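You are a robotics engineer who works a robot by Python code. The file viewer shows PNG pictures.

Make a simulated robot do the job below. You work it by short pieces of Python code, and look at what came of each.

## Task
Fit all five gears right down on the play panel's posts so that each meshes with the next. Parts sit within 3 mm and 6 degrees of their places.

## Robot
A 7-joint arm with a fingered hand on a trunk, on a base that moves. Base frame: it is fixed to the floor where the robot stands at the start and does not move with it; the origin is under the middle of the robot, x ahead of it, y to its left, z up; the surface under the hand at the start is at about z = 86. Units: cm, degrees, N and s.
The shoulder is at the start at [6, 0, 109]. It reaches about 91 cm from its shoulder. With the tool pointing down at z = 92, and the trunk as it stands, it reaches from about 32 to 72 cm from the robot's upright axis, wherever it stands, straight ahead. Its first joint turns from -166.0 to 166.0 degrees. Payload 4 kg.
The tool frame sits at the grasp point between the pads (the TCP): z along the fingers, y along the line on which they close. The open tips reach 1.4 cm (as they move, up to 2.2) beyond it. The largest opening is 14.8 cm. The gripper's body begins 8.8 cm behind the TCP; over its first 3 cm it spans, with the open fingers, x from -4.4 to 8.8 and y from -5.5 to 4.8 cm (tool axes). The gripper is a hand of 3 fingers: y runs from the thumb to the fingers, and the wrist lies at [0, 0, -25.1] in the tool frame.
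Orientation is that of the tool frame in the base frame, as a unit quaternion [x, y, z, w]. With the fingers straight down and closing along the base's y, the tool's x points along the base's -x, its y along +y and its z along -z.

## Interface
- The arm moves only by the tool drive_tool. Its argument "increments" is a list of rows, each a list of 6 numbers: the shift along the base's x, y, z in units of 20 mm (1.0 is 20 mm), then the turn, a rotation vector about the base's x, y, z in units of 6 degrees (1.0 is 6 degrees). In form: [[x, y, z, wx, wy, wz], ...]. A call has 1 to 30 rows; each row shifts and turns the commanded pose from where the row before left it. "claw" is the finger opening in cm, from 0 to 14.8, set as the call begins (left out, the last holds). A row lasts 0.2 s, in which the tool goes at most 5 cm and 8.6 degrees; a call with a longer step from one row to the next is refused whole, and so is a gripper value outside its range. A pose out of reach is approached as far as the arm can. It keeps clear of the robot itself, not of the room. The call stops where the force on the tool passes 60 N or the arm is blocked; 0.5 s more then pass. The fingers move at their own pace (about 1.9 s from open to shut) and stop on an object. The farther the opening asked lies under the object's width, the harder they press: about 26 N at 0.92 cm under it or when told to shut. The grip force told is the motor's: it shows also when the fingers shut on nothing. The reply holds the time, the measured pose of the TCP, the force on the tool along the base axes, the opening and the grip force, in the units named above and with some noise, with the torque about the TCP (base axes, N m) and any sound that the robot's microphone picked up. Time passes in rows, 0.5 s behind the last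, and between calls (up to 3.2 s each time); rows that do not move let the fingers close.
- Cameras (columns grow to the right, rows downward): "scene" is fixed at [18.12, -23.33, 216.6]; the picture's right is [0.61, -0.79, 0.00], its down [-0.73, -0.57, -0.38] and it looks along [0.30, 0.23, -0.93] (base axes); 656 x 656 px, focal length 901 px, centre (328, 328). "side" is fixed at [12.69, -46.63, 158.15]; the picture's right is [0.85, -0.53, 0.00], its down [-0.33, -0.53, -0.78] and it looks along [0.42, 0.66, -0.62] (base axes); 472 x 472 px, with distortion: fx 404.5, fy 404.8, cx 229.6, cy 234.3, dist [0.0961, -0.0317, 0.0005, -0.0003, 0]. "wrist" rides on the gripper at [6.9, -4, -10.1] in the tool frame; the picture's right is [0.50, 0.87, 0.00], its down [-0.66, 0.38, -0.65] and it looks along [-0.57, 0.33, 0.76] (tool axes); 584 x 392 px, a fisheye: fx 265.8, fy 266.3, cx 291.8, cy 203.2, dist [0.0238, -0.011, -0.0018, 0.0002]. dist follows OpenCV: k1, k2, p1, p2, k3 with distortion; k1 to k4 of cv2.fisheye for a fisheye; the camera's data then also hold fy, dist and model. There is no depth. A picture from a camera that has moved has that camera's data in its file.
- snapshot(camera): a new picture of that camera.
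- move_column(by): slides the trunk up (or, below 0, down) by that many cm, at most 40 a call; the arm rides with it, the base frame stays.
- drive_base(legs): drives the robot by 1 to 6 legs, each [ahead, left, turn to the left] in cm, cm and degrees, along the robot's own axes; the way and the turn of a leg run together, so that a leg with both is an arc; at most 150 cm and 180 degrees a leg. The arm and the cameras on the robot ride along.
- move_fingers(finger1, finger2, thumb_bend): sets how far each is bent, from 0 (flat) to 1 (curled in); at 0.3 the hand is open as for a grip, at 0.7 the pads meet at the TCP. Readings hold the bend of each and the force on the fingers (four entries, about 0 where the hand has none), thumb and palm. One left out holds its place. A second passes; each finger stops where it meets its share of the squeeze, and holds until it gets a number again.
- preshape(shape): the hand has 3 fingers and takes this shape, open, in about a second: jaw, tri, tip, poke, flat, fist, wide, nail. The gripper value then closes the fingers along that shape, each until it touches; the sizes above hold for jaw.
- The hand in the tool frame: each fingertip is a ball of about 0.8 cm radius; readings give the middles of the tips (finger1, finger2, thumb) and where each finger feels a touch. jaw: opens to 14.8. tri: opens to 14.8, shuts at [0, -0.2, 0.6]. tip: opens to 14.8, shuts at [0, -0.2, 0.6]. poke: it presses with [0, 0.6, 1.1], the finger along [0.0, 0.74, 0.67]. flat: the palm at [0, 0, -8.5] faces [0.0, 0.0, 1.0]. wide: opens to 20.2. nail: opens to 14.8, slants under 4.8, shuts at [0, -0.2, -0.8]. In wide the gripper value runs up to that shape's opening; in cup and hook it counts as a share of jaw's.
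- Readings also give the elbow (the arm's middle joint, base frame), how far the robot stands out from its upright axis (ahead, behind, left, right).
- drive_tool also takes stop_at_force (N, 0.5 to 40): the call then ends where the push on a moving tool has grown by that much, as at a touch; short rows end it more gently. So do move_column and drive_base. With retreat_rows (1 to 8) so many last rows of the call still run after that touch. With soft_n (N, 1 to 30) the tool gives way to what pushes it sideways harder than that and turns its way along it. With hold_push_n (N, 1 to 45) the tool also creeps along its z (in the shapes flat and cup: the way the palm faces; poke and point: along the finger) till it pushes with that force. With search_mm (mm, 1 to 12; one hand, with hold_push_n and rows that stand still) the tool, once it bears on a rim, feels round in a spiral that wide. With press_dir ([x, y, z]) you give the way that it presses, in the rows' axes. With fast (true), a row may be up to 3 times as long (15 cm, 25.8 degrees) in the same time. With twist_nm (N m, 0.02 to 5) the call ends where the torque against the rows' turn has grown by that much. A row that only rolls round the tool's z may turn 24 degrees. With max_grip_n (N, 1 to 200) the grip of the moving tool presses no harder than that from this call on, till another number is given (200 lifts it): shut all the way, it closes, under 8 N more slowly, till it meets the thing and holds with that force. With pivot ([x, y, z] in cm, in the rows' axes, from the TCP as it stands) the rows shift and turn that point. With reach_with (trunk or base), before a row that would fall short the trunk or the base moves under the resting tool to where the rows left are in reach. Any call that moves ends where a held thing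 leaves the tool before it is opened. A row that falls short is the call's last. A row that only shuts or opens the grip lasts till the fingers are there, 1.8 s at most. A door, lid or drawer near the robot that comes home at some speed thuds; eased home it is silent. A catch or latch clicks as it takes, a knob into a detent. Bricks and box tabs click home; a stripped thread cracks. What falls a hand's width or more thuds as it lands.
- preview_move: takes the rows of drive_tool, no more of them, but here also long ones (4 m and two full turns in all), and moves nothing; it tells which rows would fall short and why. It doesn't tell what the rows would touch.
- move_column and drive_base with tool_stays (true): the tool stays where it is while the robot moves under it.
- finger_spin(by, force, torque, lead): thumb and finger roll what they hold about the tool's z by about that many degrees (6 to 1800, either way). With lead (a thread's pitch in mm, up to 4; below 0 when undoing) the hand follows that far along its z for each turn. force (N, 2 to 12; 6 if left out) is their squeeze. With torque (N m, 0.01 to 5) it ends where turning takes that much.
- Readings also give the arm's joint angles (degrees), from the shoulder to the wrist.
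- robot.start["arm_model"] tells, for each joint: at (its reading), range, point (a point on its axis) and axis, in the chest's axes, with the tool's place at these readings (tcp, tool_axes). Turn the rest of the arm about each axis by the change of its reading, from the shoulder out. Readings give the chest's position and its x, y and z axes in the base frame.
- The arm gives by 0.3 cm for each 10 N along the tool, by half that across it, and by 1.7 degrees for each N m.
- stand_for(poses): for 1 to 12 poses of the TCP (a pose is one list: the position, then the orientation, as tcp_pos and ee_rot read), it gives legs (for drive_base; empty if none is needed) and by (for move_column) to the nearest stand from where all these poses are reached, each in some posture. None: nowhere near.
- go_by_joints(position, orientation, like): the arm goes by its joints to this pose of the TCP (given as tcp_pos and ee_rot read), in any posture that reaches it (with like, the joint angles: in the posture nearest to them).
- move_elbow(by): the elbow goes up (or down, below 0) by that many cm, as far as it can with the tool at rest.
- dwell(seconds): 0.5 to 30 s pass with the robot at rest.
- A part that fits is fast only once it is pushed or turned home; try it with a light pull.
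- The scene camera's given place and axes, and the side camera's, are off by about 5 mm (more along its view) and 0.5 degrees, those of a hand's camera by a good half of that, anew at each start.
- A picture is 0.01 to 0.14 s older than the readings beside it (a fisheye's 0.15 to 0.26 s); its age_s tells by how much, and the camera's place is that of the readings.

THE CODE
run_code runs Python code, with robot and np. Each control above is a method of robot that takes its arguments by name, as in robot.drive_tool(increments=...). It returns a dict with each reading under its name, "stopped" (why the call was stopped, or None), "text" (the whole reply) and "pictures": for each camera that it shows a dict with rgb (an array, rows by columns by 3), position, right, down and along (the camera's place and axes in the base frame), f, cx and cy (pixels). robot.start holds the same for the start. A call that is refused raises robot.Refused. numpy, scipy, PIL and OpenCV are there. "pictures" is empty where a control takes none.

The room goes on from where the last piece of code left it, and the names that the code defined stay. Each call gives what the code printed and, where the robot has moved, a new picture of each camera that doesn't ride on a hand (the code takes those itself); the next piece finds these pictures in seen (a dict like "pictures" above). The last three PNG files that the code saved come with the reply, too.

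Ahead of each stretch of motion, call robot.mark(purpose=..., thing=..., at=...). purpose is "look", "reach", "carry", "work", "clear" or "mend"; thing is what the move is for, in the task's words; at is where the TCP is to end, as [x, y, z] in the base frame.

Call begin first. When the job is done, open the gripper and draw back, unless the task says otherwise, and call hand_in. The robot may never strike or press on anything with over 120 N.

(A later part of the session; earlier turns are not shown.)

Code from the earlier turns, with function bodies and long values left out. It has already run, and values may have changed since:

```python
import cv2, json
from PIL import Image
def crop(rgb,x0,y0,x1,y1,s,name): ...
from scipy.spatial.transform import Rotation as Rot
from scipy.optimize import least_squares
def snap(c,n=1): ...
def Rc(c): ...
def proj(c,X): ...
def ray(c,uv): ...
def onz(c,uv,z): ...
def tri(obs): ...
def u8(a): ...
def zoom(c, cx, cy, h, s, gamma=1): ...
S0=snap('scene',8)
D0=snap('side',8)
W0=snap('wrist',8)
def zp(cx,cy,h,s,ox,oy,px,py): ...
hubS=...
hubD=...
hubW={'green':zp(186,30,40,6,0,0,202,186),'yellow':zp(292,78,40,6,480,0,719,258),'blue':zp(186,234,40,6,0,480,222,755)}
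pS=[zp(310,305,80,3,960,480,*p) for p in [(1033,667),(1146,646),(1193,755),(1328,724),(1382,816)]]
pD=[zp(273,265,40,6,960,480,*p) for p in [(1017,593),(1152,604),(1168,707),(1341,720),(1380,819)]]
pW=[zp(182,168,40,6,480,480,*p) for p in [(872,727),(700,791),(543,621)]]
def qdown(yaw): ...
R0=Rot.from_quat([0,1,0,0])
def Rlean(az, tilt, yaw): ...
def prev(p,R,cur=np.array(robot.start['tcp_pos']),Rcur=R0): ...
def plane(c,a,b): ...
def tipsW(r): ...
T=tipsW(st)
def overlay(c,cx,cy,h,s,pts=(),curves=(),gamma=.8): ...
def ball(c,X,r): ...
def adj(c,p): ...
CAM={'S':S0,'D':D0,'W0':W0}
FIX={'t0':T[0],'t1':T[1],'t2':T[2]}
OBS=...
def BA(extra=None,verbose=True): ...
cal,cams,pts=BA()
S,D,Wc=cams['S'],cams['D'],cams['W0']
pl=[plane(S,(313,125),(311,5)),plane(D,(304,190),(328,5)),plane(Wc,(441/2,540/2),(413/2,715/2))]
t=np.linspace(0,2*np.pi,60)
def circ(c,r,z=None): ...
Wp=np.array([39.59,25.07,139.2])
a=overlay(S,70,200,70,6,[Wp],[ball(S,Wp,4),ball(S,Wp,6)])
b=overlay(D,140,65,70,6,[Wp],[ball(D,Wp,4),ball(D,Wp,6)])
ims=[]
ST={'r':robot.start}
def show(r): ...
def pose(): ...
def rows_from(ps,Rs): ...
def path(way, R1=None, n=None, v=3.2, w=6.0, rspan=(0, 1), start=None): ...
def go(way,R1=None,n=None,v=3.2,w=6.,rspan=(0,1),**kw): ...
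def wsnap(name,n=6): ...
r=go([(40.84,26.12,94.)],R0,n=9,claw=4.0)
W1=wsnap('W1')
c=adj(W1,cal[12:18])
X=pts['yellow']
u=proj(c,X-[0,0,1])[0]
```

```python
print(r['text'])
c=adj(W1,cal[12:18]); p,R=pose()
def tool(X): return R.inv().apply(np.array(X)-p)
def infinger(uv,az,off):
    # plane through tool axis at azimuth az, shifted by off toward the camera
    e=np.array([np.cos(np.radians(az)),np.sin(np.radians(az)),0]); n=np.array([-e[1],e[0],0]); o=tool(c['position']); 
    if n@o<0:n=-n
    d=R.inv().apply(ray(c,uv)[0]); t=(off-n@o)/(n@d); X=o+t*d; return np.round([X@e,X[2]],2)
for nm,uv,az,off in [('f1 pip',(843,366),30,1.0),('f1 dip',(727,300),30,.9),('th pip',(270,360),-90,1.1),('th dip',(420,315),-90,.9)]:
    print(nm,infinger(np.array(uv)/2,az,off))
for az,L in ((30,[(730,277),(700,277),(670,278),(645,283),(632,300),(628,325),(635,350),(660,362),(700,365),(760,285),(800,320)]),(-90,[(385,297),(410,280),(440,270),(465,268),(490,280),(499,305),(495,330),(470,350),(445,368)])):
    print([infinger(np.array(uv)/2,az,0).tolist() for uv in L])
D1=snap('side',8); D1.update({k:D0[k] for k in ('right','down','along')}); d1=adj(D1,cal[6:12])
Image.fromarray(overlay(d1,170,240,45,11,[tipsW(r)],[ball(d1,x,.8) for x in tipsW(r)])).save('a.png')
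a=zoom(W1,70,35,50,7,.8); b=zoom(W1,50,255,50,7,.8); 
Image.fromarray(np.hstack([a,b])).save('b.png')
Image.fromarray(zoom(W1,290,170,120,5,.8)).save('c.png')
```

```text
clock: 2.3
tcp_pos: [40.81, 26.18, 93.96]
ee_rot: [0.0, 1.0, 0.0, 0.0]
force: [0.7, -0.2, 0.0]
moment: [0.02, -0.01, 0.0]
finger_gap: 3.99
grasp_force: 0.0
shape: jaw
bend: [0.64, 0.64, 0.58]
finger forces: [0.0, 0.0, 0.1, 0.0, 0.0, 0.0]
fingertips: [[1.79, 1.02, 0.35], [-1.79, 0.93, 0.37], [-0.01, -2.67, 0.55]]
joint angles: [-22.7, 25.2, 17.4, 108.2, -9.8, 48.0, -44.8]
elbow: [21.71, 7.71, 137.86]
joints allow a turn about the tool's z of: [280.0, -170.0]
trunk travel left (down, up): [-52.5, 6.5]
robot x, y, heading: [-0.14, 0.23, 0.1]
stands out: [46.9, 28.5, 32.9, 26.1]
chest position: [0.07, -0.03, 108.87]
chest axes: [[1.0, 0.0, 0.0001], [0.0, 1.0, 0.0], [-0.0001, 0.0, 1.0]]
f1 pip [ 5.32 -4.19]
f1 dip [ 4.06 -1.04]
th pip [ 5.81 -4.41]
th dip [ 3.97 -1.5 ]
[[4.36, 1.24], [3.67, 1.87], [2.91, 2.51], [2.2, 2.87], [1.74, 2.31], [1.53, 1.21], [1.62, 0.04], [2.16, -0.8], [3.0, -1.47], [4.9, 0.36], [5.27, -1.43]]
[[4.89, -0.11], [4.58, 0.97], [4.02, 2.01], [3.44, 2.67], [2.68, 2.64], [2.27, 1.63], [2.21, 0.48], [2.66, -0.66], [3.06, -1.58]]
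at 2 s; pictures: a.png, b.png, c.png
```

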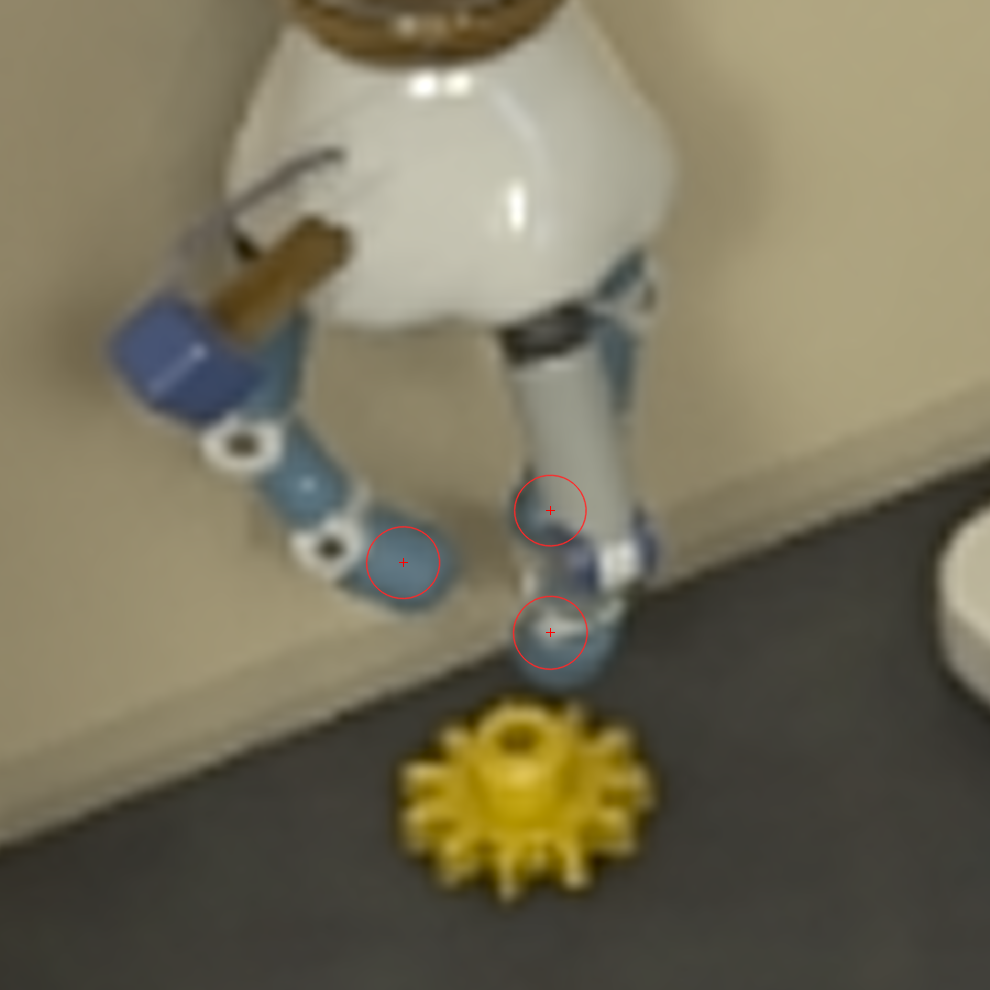

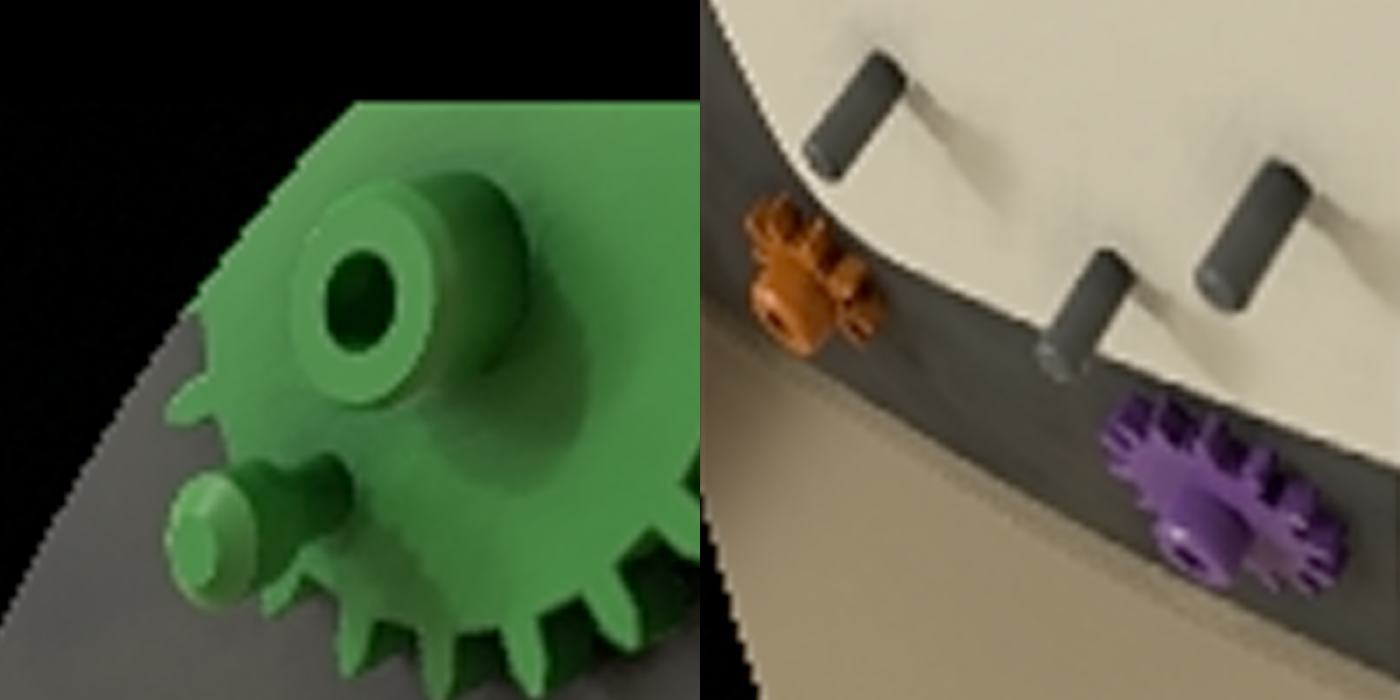

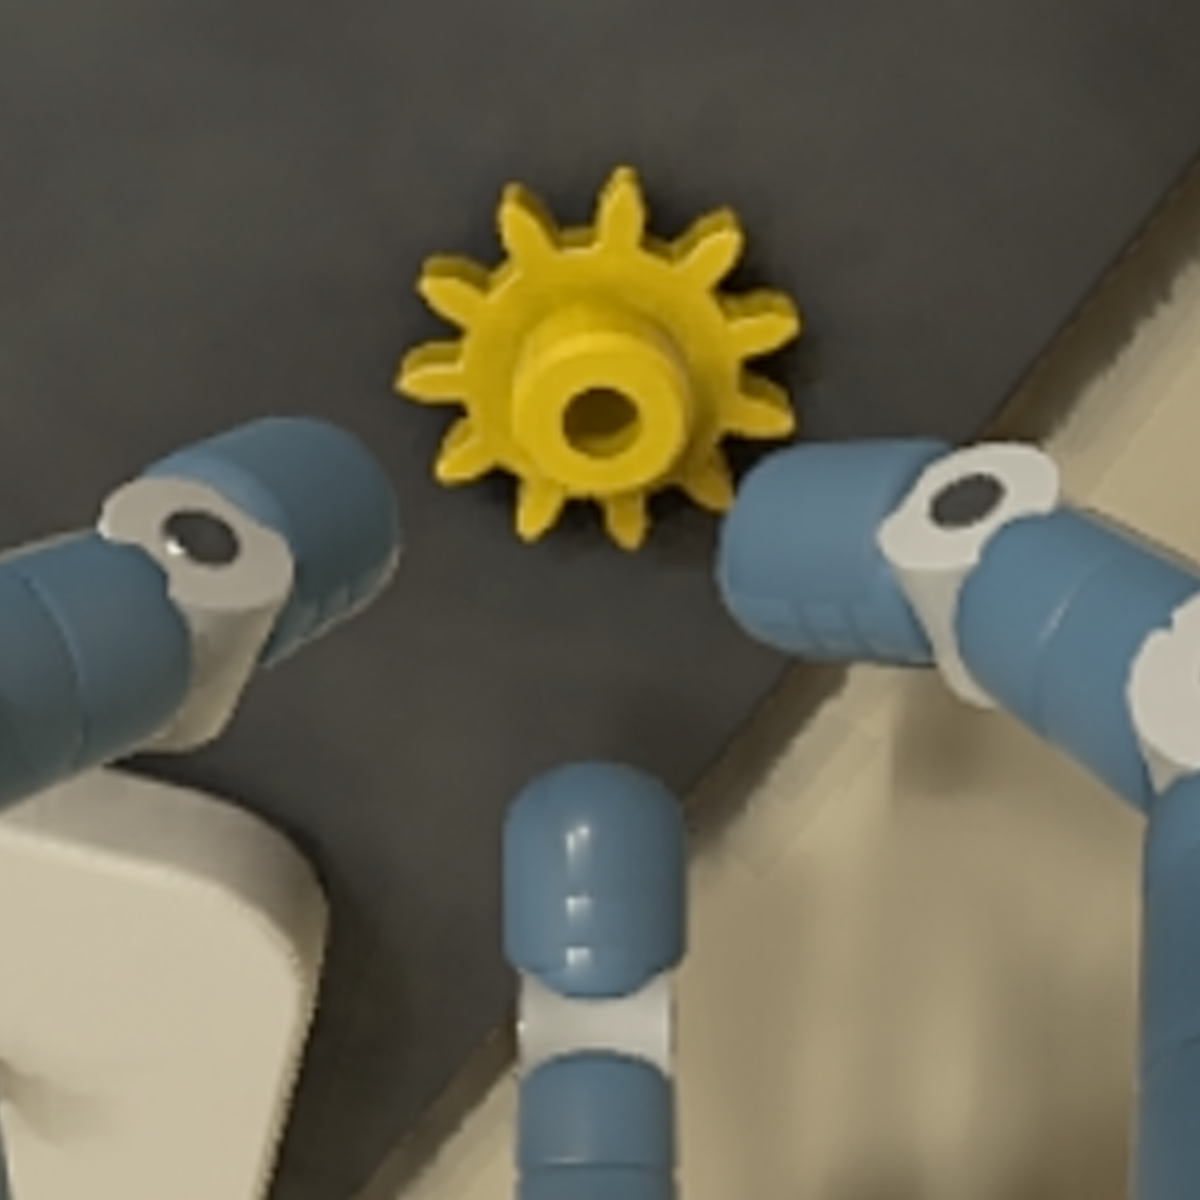

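```python
ps=[robot.snapshot(camera='wrist')['pictures']['wrist'] for i in range(3)]
print([p['position'].tolist() for p in ps],[p['along'].tolist() for p in ps])
def holefit(c,uv,rad,thr=None,show=False):
    # ellipse of the hole's rim from radial edge search
    g=c['rgb'].astype(np.float32).max(2); 
    from scipy.ndimage import map_coordinates as mc
    cen=np.array(uv,float)
    for it in range(3):
        E=[]
        for a in np.linspace(0,2*np.pi,48,endpoint=False):
            rr=np.arange(0.3*rad,1.6*rad,.05); d=np.array([np.cos(a),np.sin(a)]); P_=cen+rr[:,None]*d
            v=mc(g,[P_[:,1],P_[:,0]],order=3,mode='nearest'); k=np.argmax(np.gradient(v)); E.append(P_[k])
        E=np.array(E,np.float32); el=cv2.fitEllipse(E); cen=np.array(el[0])
    return cen,np.round(el[1],2)
print(holefit(W1,zp(290,170,120,5,0,0,601,422),7.3),zp(290,170,120,5,0,0,601,422))
print(holefit(W1,zp(70,35,50,7,0,0,360,302),6),zp(70,35,50,7,0,0,360,302))
print(holefit(W0,hubW['yellow'],3.5),hubW['yellow'],holefit(W0,hubW['green'],3.5),hubW['green'])
OBS+=[('W1','yellow',holefit(W1,zp(290,170,120,5,0,0,601,422),7.3)[0],.4),('W1','green',holefit(W1,zp(70,35,50,7,0,0,360,302),6)[0],.5),
 ('W1','p4',zp(50,255,50,7,700,0,856,116),.5),('W1','p3',zp(50,255,50,7,700,0,1085,315),.6),('W1','p2',zp(50,255,50,7,700,0,1254,236),.5),
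 ('W1','orange',zp(50,255,50,7,700,0,776,323),.7),('W1','purple',zp(50,255,50,7,700,0,1186,561),.7),('W1','tn',(914/2,41/2),1),('W1','tc',(402/2,674/2),1)]
OBS=[o for o in OBS if not(o[0]=='W0' and o[1] in FIX)]
OBS=[(o[0],o[1],o[2],o[3]*2 if o[1] in FIX else o[3]) for o in OBS]
cal,cams,pts=BA()
for k,n,uv,s in OBS:
    if k[0]=='W': print(k,n,np.round(proj(cams[k],pts[n])[0]-uv,1),end='; ')
```

```text
[[33.8, 22.25, 104.15], [33.8, 22.25, 104.15], [33.8, 22.25, 104.15]] [[0.5671, 0.3256, -0.7566], [0.5671, 0.3256, -0.7566], [0.5671, 0.3256, -0.7566]]
(array([290.17599487, 134.4866333 ]), array([14.32, 15.97])) (290.2, 134.4)
(array([71.3937912 , 28.01239586]), array([10.21, 14.81])) (71.42857142857143, 28.142857142857142)
(array([292.05834961,  81.08935547]), array([6.93, 7.93])) (291.8333333333333, 81.0) (array([179.63999939,  21.02354622]), array([7.02, 7.6 ])) (179.66666666666666, 21.0)
cost 46.0508808045276 63
[[ 0.22 -0.47  1.05 -0.13 -0.34 -0.5 ]
 [ 0.12  0.01  0.62  0.07  0.45 -0.29]
 [-0.05  0.13 -0.06 -0.17 -0.44 -0.34]]
blue [79.83 21.75 88.4 ] [0.22 0.22 0.2 ]
green [39.58  8.82 88.4 ] [0.15 0.17 0.2 ]
orange [79.01 -7.48 88.4 ] [0.24 0.22 0.2 ]
p0 [58.52 21.03 89.95] [0.16 0.19 0.2 ]
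p1 [62.96 17.19 89.94] [0.17 0.19 0.2 ]
p2 [59.64 11.55 89.95] [0.17 0.19 0.2 ]
p3 [65.12  7.13 89.95] [0.18 0.19 0.2 ]
p4 [62.75  1.98 89.94] [0.18 0.19 0.2 ]
purple [78.68  6.35 88.4 ] [0.22 0.22 0.2 ]
tc [87.8  32.09 85.46] [0.31 0.27 0.26]
tn [27.03 32.1  85.47] [0.16 0.21 0.26]
yellow [40.56 26.11 88.4 ] [0.14 0.18 0.2 ]
W0 green [ 0.1 -0.4]; W0 blue [0.1 0.4]; W0 yellow [ 0.4 -0.2]; W0 p0 [ 0.2 -0.2]; W0 p1 [-0.1 -0. ]; W0 p2 [-0.2 -0.2]; W0 tc [-1.2  0.9]; W0 tn [ 0.7 -0. ]; W1 yellow [-0.3  0.2]; W1 green [0.1 0.4]; W1 p4 [-0.3 -0. ]; W1 p3 [ 0.1 -0.1]; W1 p2 [ 0.1 -0.2]; W1 orange [0.4 0.8]; W1 purple [ 0.4 -0.2]; W1 tn [-1.6  0.4]; W1 tc [-0.1 -0.9];
at 2 s; pictures: none, as the robot has not moved
```

```python
NT={'yellow':11,'green':20,'blue':17,'purple':14,'orange':9}
HUE={'yellow':25,'green':60,'blue':106,'purple':140,'orange':13}
SH=dict(m=.45,add=.45,ded=.56,hd=.85,hh=1.55,rh=1.18,w0=.22,w1=.25,w2=.09)
def outline(N,ph,sh=None):
    sh=sh or SH; rp=sh['m']*N/2; ro=rp+sh['add']; rr=rp-sh['ded']; L=[]
    prof=[(rr,sh['w0']),(rp-.15,sh['w1']),(rp+.15,sh['w1']*.7+sh['w2']*.3),(ro,sh['w2'])]
    for k in range(N):
        a=np.radians(ph)+2*np.pi*k/N; e=np.array([np.cos(a),np.sin(a)]); n=np.array([-e[1],e[0]])
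        for r_,w in prof: L.append(e*np.sqrt(r_*r_-w*w)-n*w)
        for r_,w in prof[::-1]: L.append(e*np.sqrt(r_*r_-w*w)+n*w)
        b=a+np.pi/N; L.append(rr*np.array([np.cos(b),np.sin(b)]))
    return np.array(L)
def gear3(N,top,tilt,ph,sh=None):
    # top: middle of the hub's top face; tilt: rotvec x,y in degrees
    sh=sh or SH; R=Rot.from_rotvec([tilt[0],tilt[1],0],degrees=True); o=outline(N,ph,sh)
    f=lambda xy,z: R.apply(np.c_[xy,np.full(len(xy),z)])+top
    cc=np.c_[np.cos(t),np.sin(t)]
    return dict(top=f(o,-sh['hh']),bot=f(o,-sh['hh']-sh['hd']),h1=f(cc*(sh['rh']-.1),0),h2=f(cc*sh['rh'],-.1),h0=f(cc*sh['rh'],-sh['hh']),hole=f(cc*.5,0))
SS=6
def render(c,G,box,blur=.7):
    x0,y0,x1,y1=box; im=np.zeros(((y1-y0)*SS,(x1-x0)*SS),np.uint8)
    f=lambda X: np.round(((proj(c,X)-[x0,y0]+.5)*SS-.5)*16).astype(np.int32)
    a,b=f(G['top']),f(G['bot'])
    cv2.fillPoly(im,[a],255,cv2.LINE_8,4); cv2.fillPoly(im,[b],255,cv2.LINE_8,4)
    for i in range(len(a)): cv2.fillConvexPoly(im,np.array([a[i-1],a[i],b[i],b[i-1]]),255,cv2.LINE_8,4)
    cv2.fillConvexPoly(im,cv2.convexHull(np.vstack([f(G['h0']),f(G['h1']),f(G['h2'])])),255,cv2.LINE_8,4)
    im=cv2.resize(im.astype(np.float32)/255,(x1-x0,y1-y0),interpolation=cv2.INTER_AREA)
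    return cv2.GaussianBlur(im,(0,0),blur)
def alpha(c,g,box):
    x0,y0,x1,y1=box; im=c['rgb'][y0:y1,x0:x1].astype(np.float32)/255
    hsv=cv2.cvtColor(im,cv2.COLOR_RGB2HSV); dh=np.abs((hsv[...,0]/2-HUE[g]+90)%180-90)
    ch=(im.max(2)-im.min(2))*(dh<(8 if g in('yellow','orange') else 22))*(hsv[...,1]>.3)
    loc=cv2.dilate(ch,np.ones((3,3))); loc=np.maximum(loc,.3*np.percentile(ch,98))
    return np.clip(ch/loc,0,1)
def boxof(c,G,m=5):
    u=proj(c,np.vstack(list(G.values()))); H,W_=c['rgb'].shape[:2]
    return (int(max(0,u[:,0].min()-m)),int(max(0,u[:,1].min()-m)),int(min(W_,u[:,0].max()+m)),int(min(H,u[:,1].max()+m)))
def gover(c,G,size=700,gamma=.8):
    b=boxof(c,G); h=int(max(b[2]-b[0],b[3]-b[1])/2)+2; s=max(1,size//(2*h))
    im=overlay(c,(b[0]+b[2])/2,(b[1]+b[3])/2,h,s,[],[G[k] for k in('top','h1','hole')],gamma)
    return cv2.resize(im,(size,size),interpolation=cv2.INTER_LINEAR)
def phase0(c,g,top,tilt=(0,0),wt=None):
    N=NT[g]; box=boxof(c,gear3(N,top,tilt,0)); A=alpha(c,g,box); ph=np.arange(0,360/N,360/N/24)
    return ph[np.argmin([((render(c,gear3(N,top,tilt,p),box)-A)**2).sum() for p in ph])]
def lsq(f,x0,step,**kw):
    x0=np.array(x0,float); step=np.array(step,float)
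    def J(x): return np.array([(f(x+np.eye(len(x))[i]*step[i])-f(x-np.eye(len(x))[i]*step[i]))/(2*step[i]) for i in range(len(x))]).T
    return least_squares(f,x0,jac=J,x_scale=step,max_nfev=25,**kw)
c=cams['W1']; g='yellow'; top=pts[g]; ph=phase0(c,g,top); box=boxof(c,gear3(11,top,(0,0),ph)); A=alpha(c,g,box)
im=c['rgb'][box[1]:box[3],box[0]:box[2]]; wt=~cv2.dilate(((im[...,2]>im[...,0]+10)).astype(np.uint8),np.ones((5,5))).astype(bool)
c0=cams['W0']; box0=boxof(c0,gear3(11,top,(0,0),ph)); A0=alpha(c0,g,box0)
keys=['add','ded','hd','hh','w0','w1','w2']
def f(x):
    sh=dict(SH); sh.update(zip(keys,x[1:])); G=gear3(11,top,(0,0),x[0],sh)
    return np.r_[((render(c,G,box)-A)*wt).ravel(),(render(c0,G,box0)-A0).ravel()]
s=lsq(f,[ph]+[SH[k] for k in keys],[.3]+[.02]*7); print(np.round(s.x,2),s.cost)
sh=dict(SH); sh.update(zip(keys,s.x[1:])); G=gear3(11,top,(0,0),s.x[0],sh)
Image.fromarray(np.hstack([gover(c,G,900),cv2.resize(u8(np.dstack([A,render(c,G,box),A])*255),(900,900))])).save('a.png')
```

```text
[6.45 0.43 0.5  0.87 1.48 0.28 0.31 0.11] 64.11012
at 2 s; pictures: a.png
```

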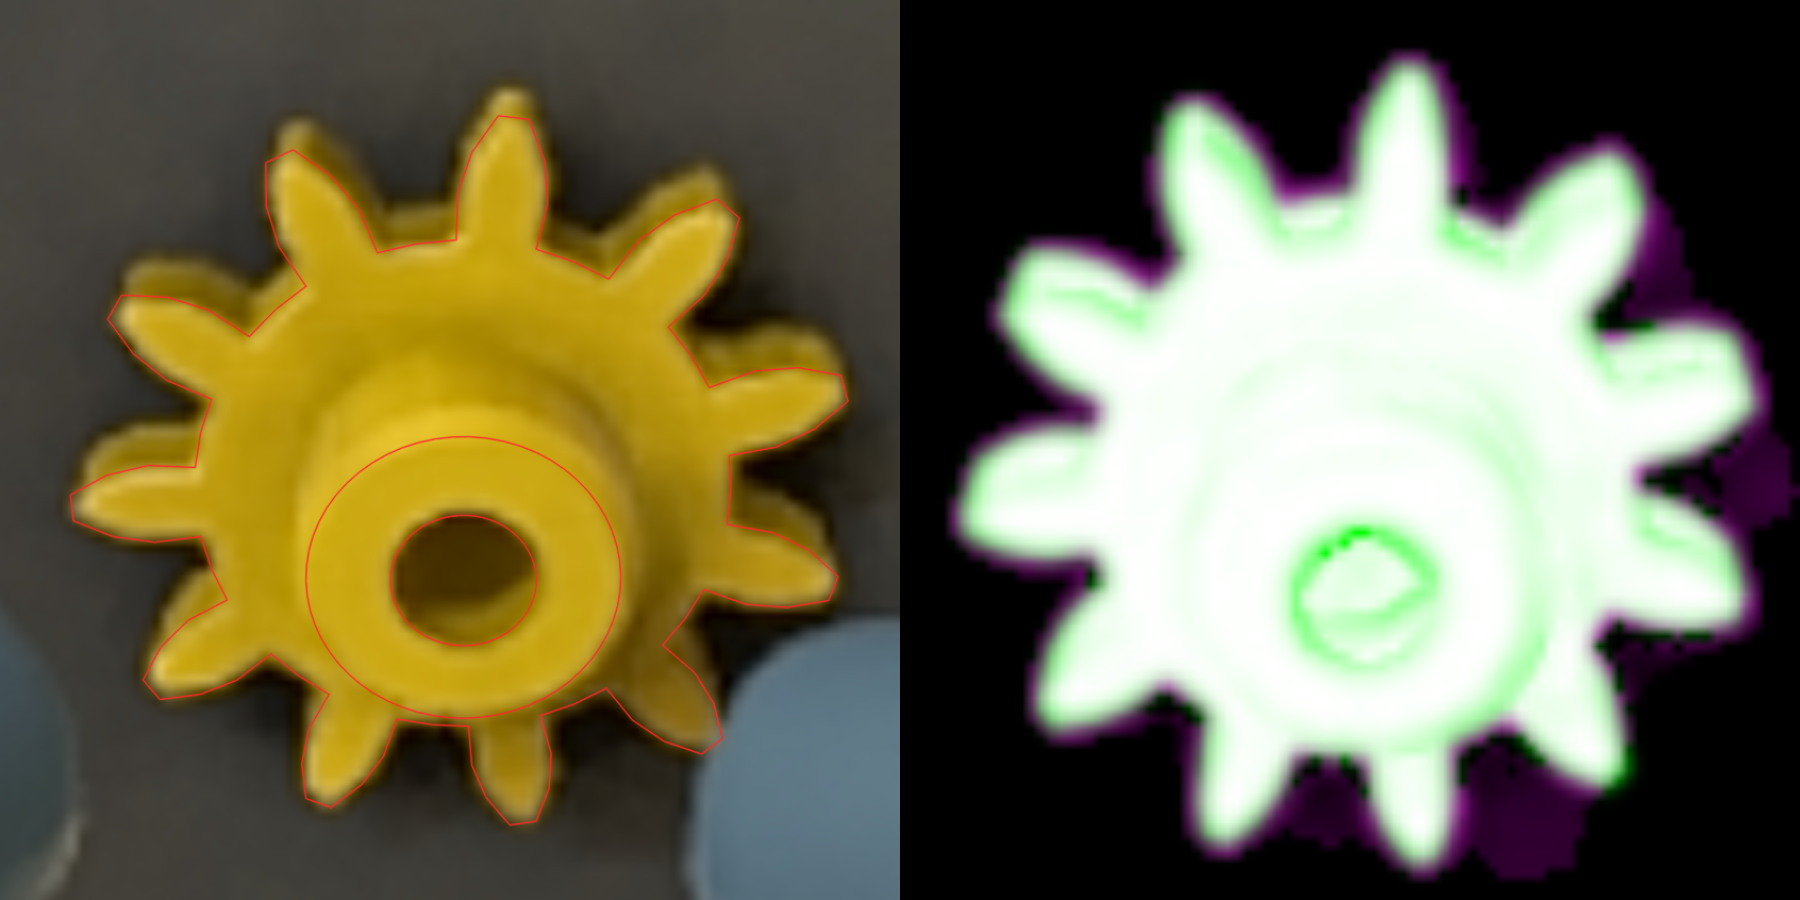

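```python
SH.update(add=.43,ded=.52,hd=.88,hh=1.5,w0=.26,w1=.29,w2=.10,rh=1.2)
c=cams['W1']; print('finger2 tip predicted u',proj(c,tipsW(ST['r']))[1])
robot.mark(purpose='reach',thing='yellow gear',at=[40.62,26.48,88.38])
r=go([(40.62,26.48,92.),(40.62,26.48,88.38)],R0,n=6,stop_at_force=5)
W2=wsnap('W2')
if r['stopped'] is None and abs(r['force'][2])<2:
    r=show(robot.drive_tool(increments=[[0]*6],claw=0,max_grip_n=15)); print(r['text'])
W3=wsnap('W3')
Image.fromarray(np.hstack([zoom(W2,290,190,110,4,.8),zoom(W3,290,190,110,4,.8)])).save('a.png')
```

```text
finger2 tip predicted u [287.63257149 214.28888148]
t 5.0 pos [40.68, 26.38, 88.56] rot [-0.1  0.   0.1] F [-0.6, -0.9, 2.6] M [-0.09, 0.06, 0.0] gap 3.96 grip 0.1 stopped None
   tips [[2.41, 1.4, 0.63], [-2.3, 1.42, 0.57], [0.0, -2.72, 0.52]] ff [0.1, 0.0, 0.1, 0.1, 3.1, 0.0] J [-24.7, 31.3, 15.7, 110.2, -12.7, 40.2, -42.1] elbow [24.15, 9.61, 135.92] out [46.9, 28.5, 32.9, 26.1] chest [0.06, -0.04, 108.88]
at 5 s; pictures: scene, side, a.png
```

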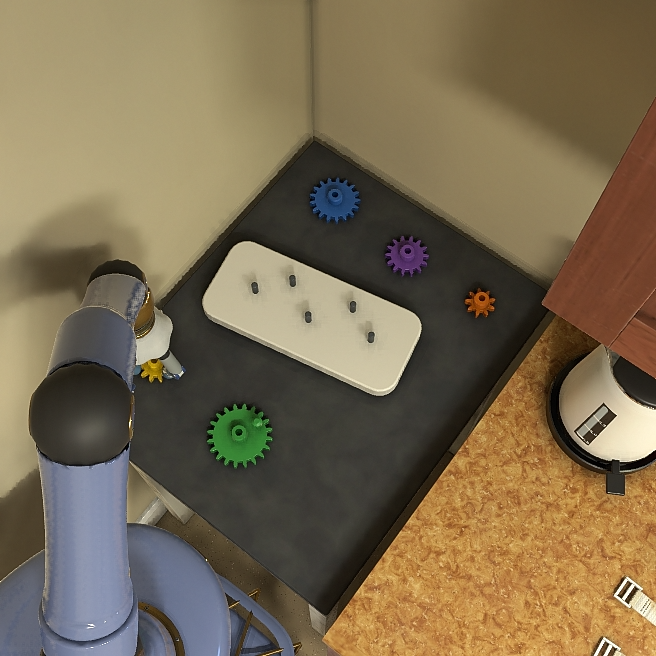

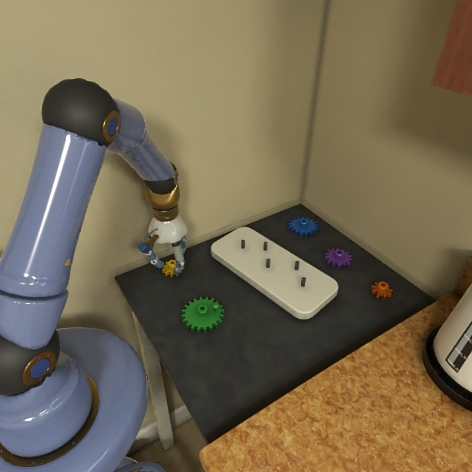

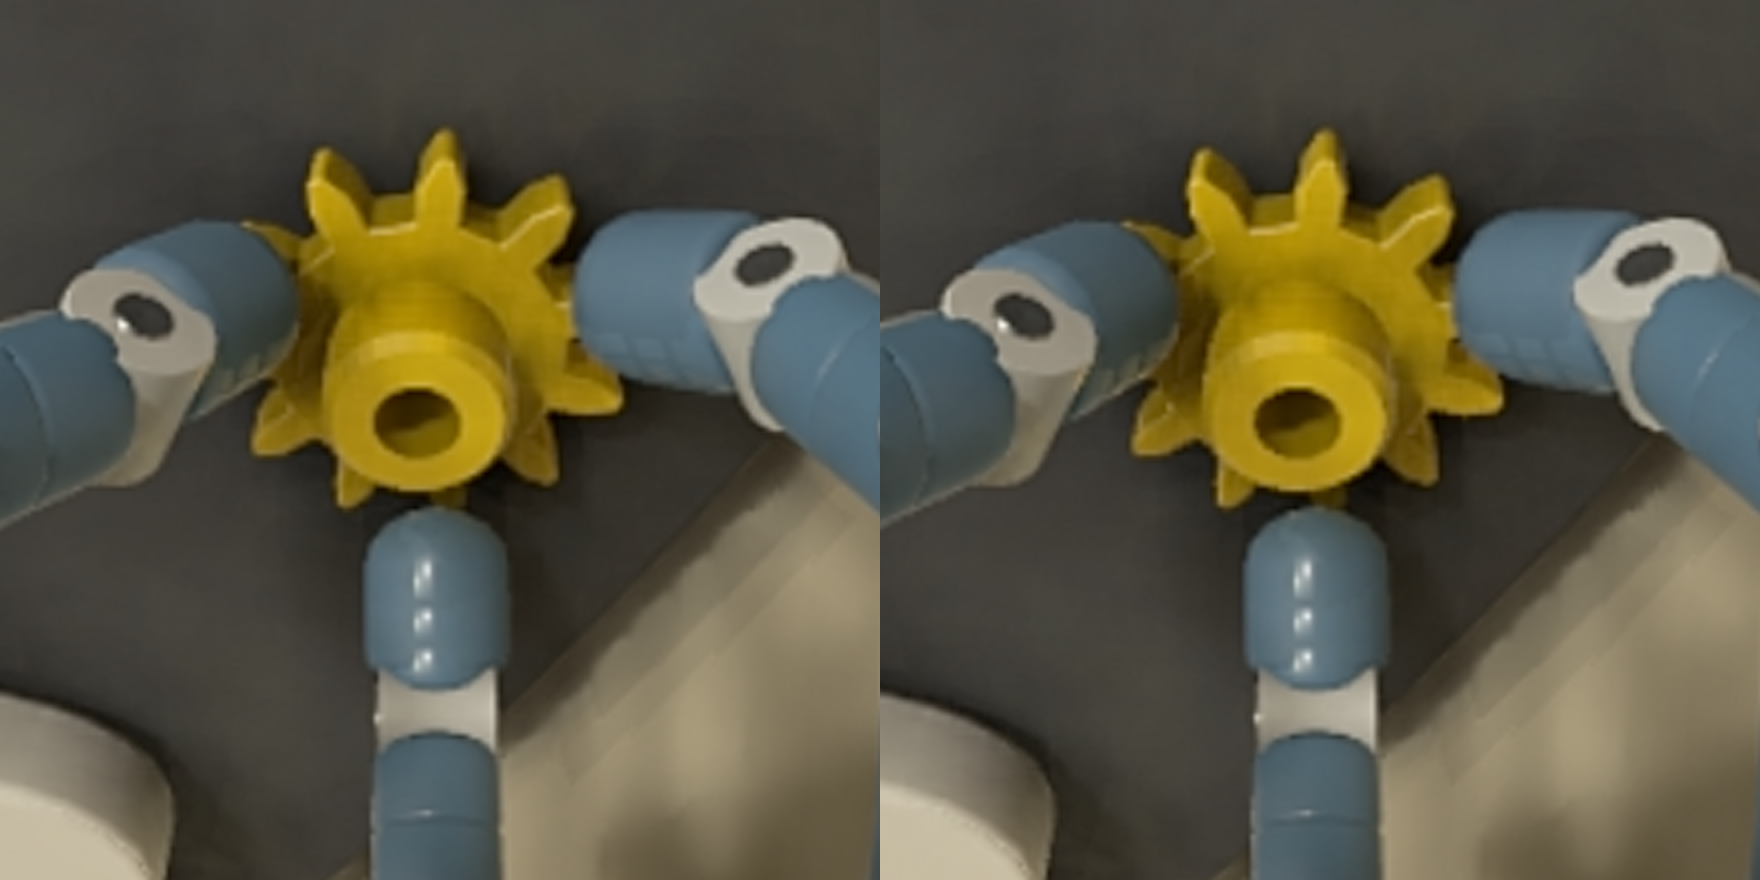

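```python
print(r['text'])
h=holefit(W2,zp(290,190,110,4,0,0,417,425),10); print(h)
OBS.append(('W2','yellow',h[0],.7)); del CAM['W3']
cal,cams,pts=BA()
p,R=pose(); print('hub in tool',R.inv().apply(pts['yellow']-p))
```

```text
clock: 5.0
tcp_pos: [40.68, 26.38, 88.56]
ee_rot: [-0.001, 1.0, -0.001, 0.0]
force: [-0.6, -0.9, 2.6]
moment: [-0.09, 0.06, 0.0]
finger_gap: 3.96
grasp_force: 0.1
shape: jaw
bend: [0.59, 0.59, 0.59]
finger forces: [0.1, 0.0, 0.1, 0.1, 3.1, 0.0]
fingertips: [[2.41, 1.4, 0.63], [-2.3, 1.42, 0.57], [0.0, -2.72, 0.52]]
touch: [-, -, [0.1, -2.98, 1.36]]
joint angles: [-24.7, 31.3, 15.7, 110.2, -12.7, 40.2, -42.1]
elbow: [24.15, 9.61, 135.92]
joints allow a turn about the tool's z of: [270.0, -170.0]
trunk travel left (down, up): [-52.5, 6.5]
robot x, y, heading: [-0.14, 0.23, 0.1]
stands out: [46.9, 28.5, 32.9, 26.1]
chest position: [0.06, -0.04, 108.88]
chest axes: [[1.0, 0.0, 0.0002], [0.0, 1.0, 0.0], [-0.0002, 0.0, 1.0]]
(array([284.18386841, 185.69874573]), array([17.69, 21.82]))
cost 46.497363747875916 65
[[ 0.23 -0.48  1.04 -0.13 -0.34 -0.51]
 [ 0.12  0.01  0.61  0.07  0.46 -0.3 ]
 [-0.05  0.14 -0.06 -0.17 -0.45 -0.36]]
blue [79.84 21.75 88.38] [0.22 0.22 0.2 ]
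green [39.58  8.82 88.39] [0.15 0.17 0.2 ]
orange [79.01 -7.48 88.38] [0.24 0.22 0.2 ]
p0 [58.52 21.04 89.93] [0.16 0.19 0.2 ]
p1 [62.96 17.2  89.93] [0.17 0.19 0.2 ]
p2 [59.64 11.55 89.94] [0.17 0.18 0.2 ]
p3 [65.12  7.13 89.94] [0.18 0.19 0.2 ]
p4 [62.75  1.98 89.93] [0.18 0.19 0.2 ]
purple [78.68  6.35 88.39] [0.22 0.22 0.2 ]
tc [87.81 32.09 85.44] [0.31 0.27 0.26]
tn [27.02 32.12 85.46] [0.16 0.2  0.26]
yellow [40.56 26.13 88.38] [0.14 0.18 0.2 ]
hub in tool [ 0.11794312 -0.25326964  0.17750116]
at 5 s; pictures: none, as the robot has not moved
```

```python
robot.mark(purpose='reach',thing='yellow gear',at=[40.6,26.15,88.68])
p,R=pose()
r=show(robot.drive_tool(increments=[[(40.6-p[0])/2,(26.15-p[1])/2,(88.68-p[2])/2,0,0,0],[0]*6,[0]*6,[0]*6,[0]*6],claw=0,max_grip_n=15)); print(r['text'])
W3=wsnap('W3')
Image.fromarray(zoom(W3,290,190,110,4,.8)).save('a.png')
```

```text
t 6.8 pos [40.45, 26.16, 88.26] rot [0.  0.  0.1] F [-0.5, 0.9, 0.5] M [-0.02, 0.0, 0.02] gap 2.45 grip 11.2 stopped None
   tips [[1.61, 0.96, 0.44], [-1.72, 0.96, 0.43], [0.0, -1.32, 0.47]] ff [4.8, 4.8, 0.0, 0.0, 4.6, 0.0] J [-24.4, 31.0, 15.7, 110.8, -12.6, 39.9, -42.3] elbow [24.12, 9.1, 136.12] out [46.4, 28.5, 33.0, 26.1] chest [0.09, -0.02, 108.87]
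clock: 6.8
tcp_pos: [40.45, 26.16, 88.26]
ee_rot: [-0.001, 1.0, 0.0, 0.0]
force: [-0.5, 0.9, 0.5]
mean force: [0.4, -0.11, 1.36]
moment: [-0.02, 0.0, 0.02]
finger_gap: 2.45
grasp_force: 11.2
shape: jaw
bend: [0.65, 0.65, 0.65]
finger forces: [4.8, 4.8, 0.0, 0.0, 4.6, 0.0]
fingertips: [[1.61, 0.96, 0.44], [-1.72, 0.96, 0.43], [0.0, -1.32, 0.47]]
touch: [[1.14, 0.73, 0.45], [-1.13, 0.73, 0.42], [-0.05, -0.71, 0.42]]
joint angles: [-24.4, 31.0, 15.7, 110.8, -12.6, 39.9, -42.3]
elbow: [24.12, 9.1, 136.12]
joints allow a turn about the tool's z of: [280.0, -170.0]
trunk travel left (down, up): [-52.5, 6.5]
robot x, y, heading: [-0.14, 0.23, 0.1]
stands out: [46.4, 28.5, 33.0, 26.1]
chest position: [0.09, -0.02, 108.87]
chest axes: [[1.0, 0.0, -0.0001], [0.0, 1.0, -0.0001], [0.0001, 0.0001, 1.0]]
at 7 s; pictures: scene, side, a.png
```

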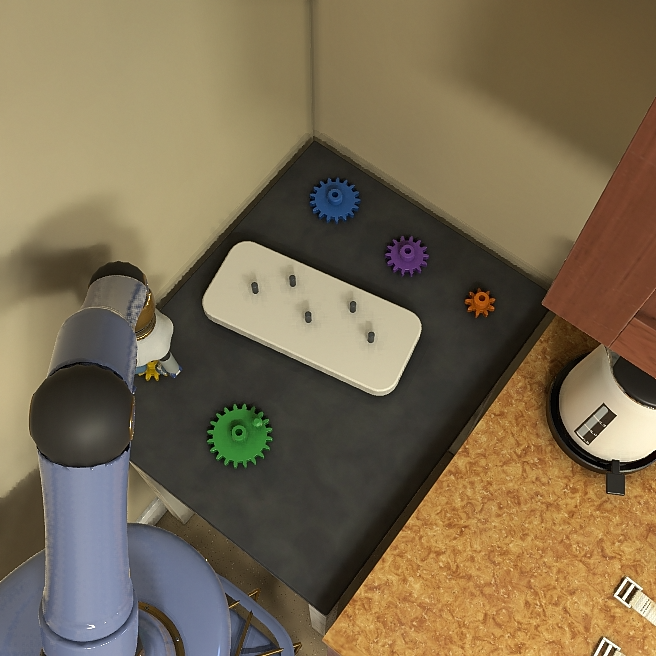

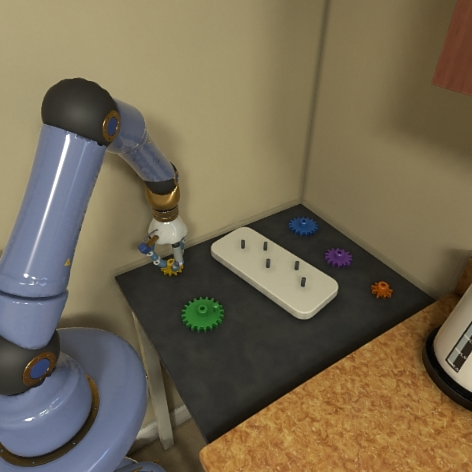

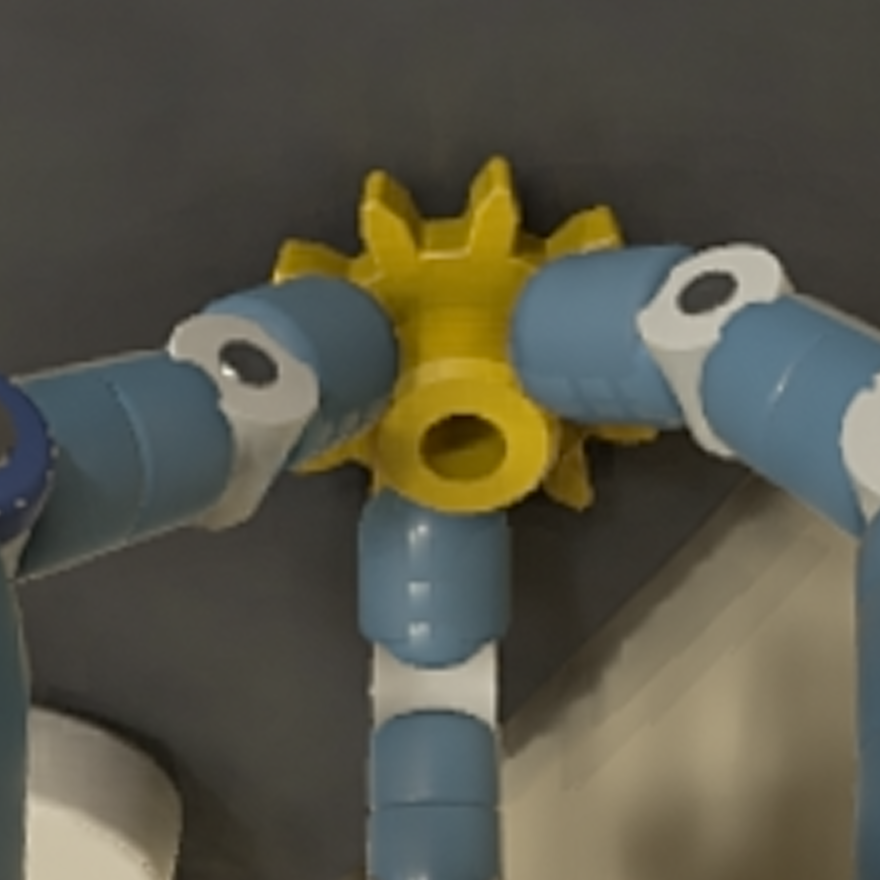

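```python
robot.mark(purpose='carry',thing='yellow gear',at=[65.12,6.67,91.1])
p,R=pose()
r=go([(p[0],p[1],96.5),(63,8.3,96.5),(65.12,6.67,94.6)],R0)
print([l for l in r['text'].split('\n') if 'touch' in l])
W4=wsnap('W4'); S4=snap('scene',6); D4=snap('side',6)
for a,b in((S4,S0),(D4,D0)): a.update({k:b[k] for k in ('right','down','along')})
c=adj(W4,cal[12:18]); PO=np.array([pts['p%d'%i] for i in range(5)])
Image.fromarray(overlay(c,292,196,292,2,[PO])[192:192+784]).save('a.png')
Image.fromarray(np.hstack([zoom(S4,340,300,60,7,.8),zoom(D4,290,245,42,10,.8)])).save('b.png')
```

```text
t 10.5 pos [65.09, 6.67, 94.78] rot [0.  0.1 0.1] F [-0.5, -0.3, 0.2] M [-0.02, 0.0, 0.0] gap 2.39 grip 15.3 stopped None
   tips [[1.61, 0.96, 0.44], [-1.52, 0.89, 0.37], [0.02, -1.15, 0.35]] ff [11.1, 11.6, 0.1, 0.0, 9.0, 0.0] J [0.2, 50.2, 13.0, 61.2, -10.6, 69.7, -78.0] elbow [34.05, 0.71, 127.86] out [71.0, 28.5, 33.0, 26.1] chest [0.09, -0.03, 108.87]
['touch: [[1.13, 0.82, 0.38], [-1.16, 0.71, 0.37], [0.02, -0.75, 0.39]]']
at 11 s; pictures: scene, side, a.png, b.png
```

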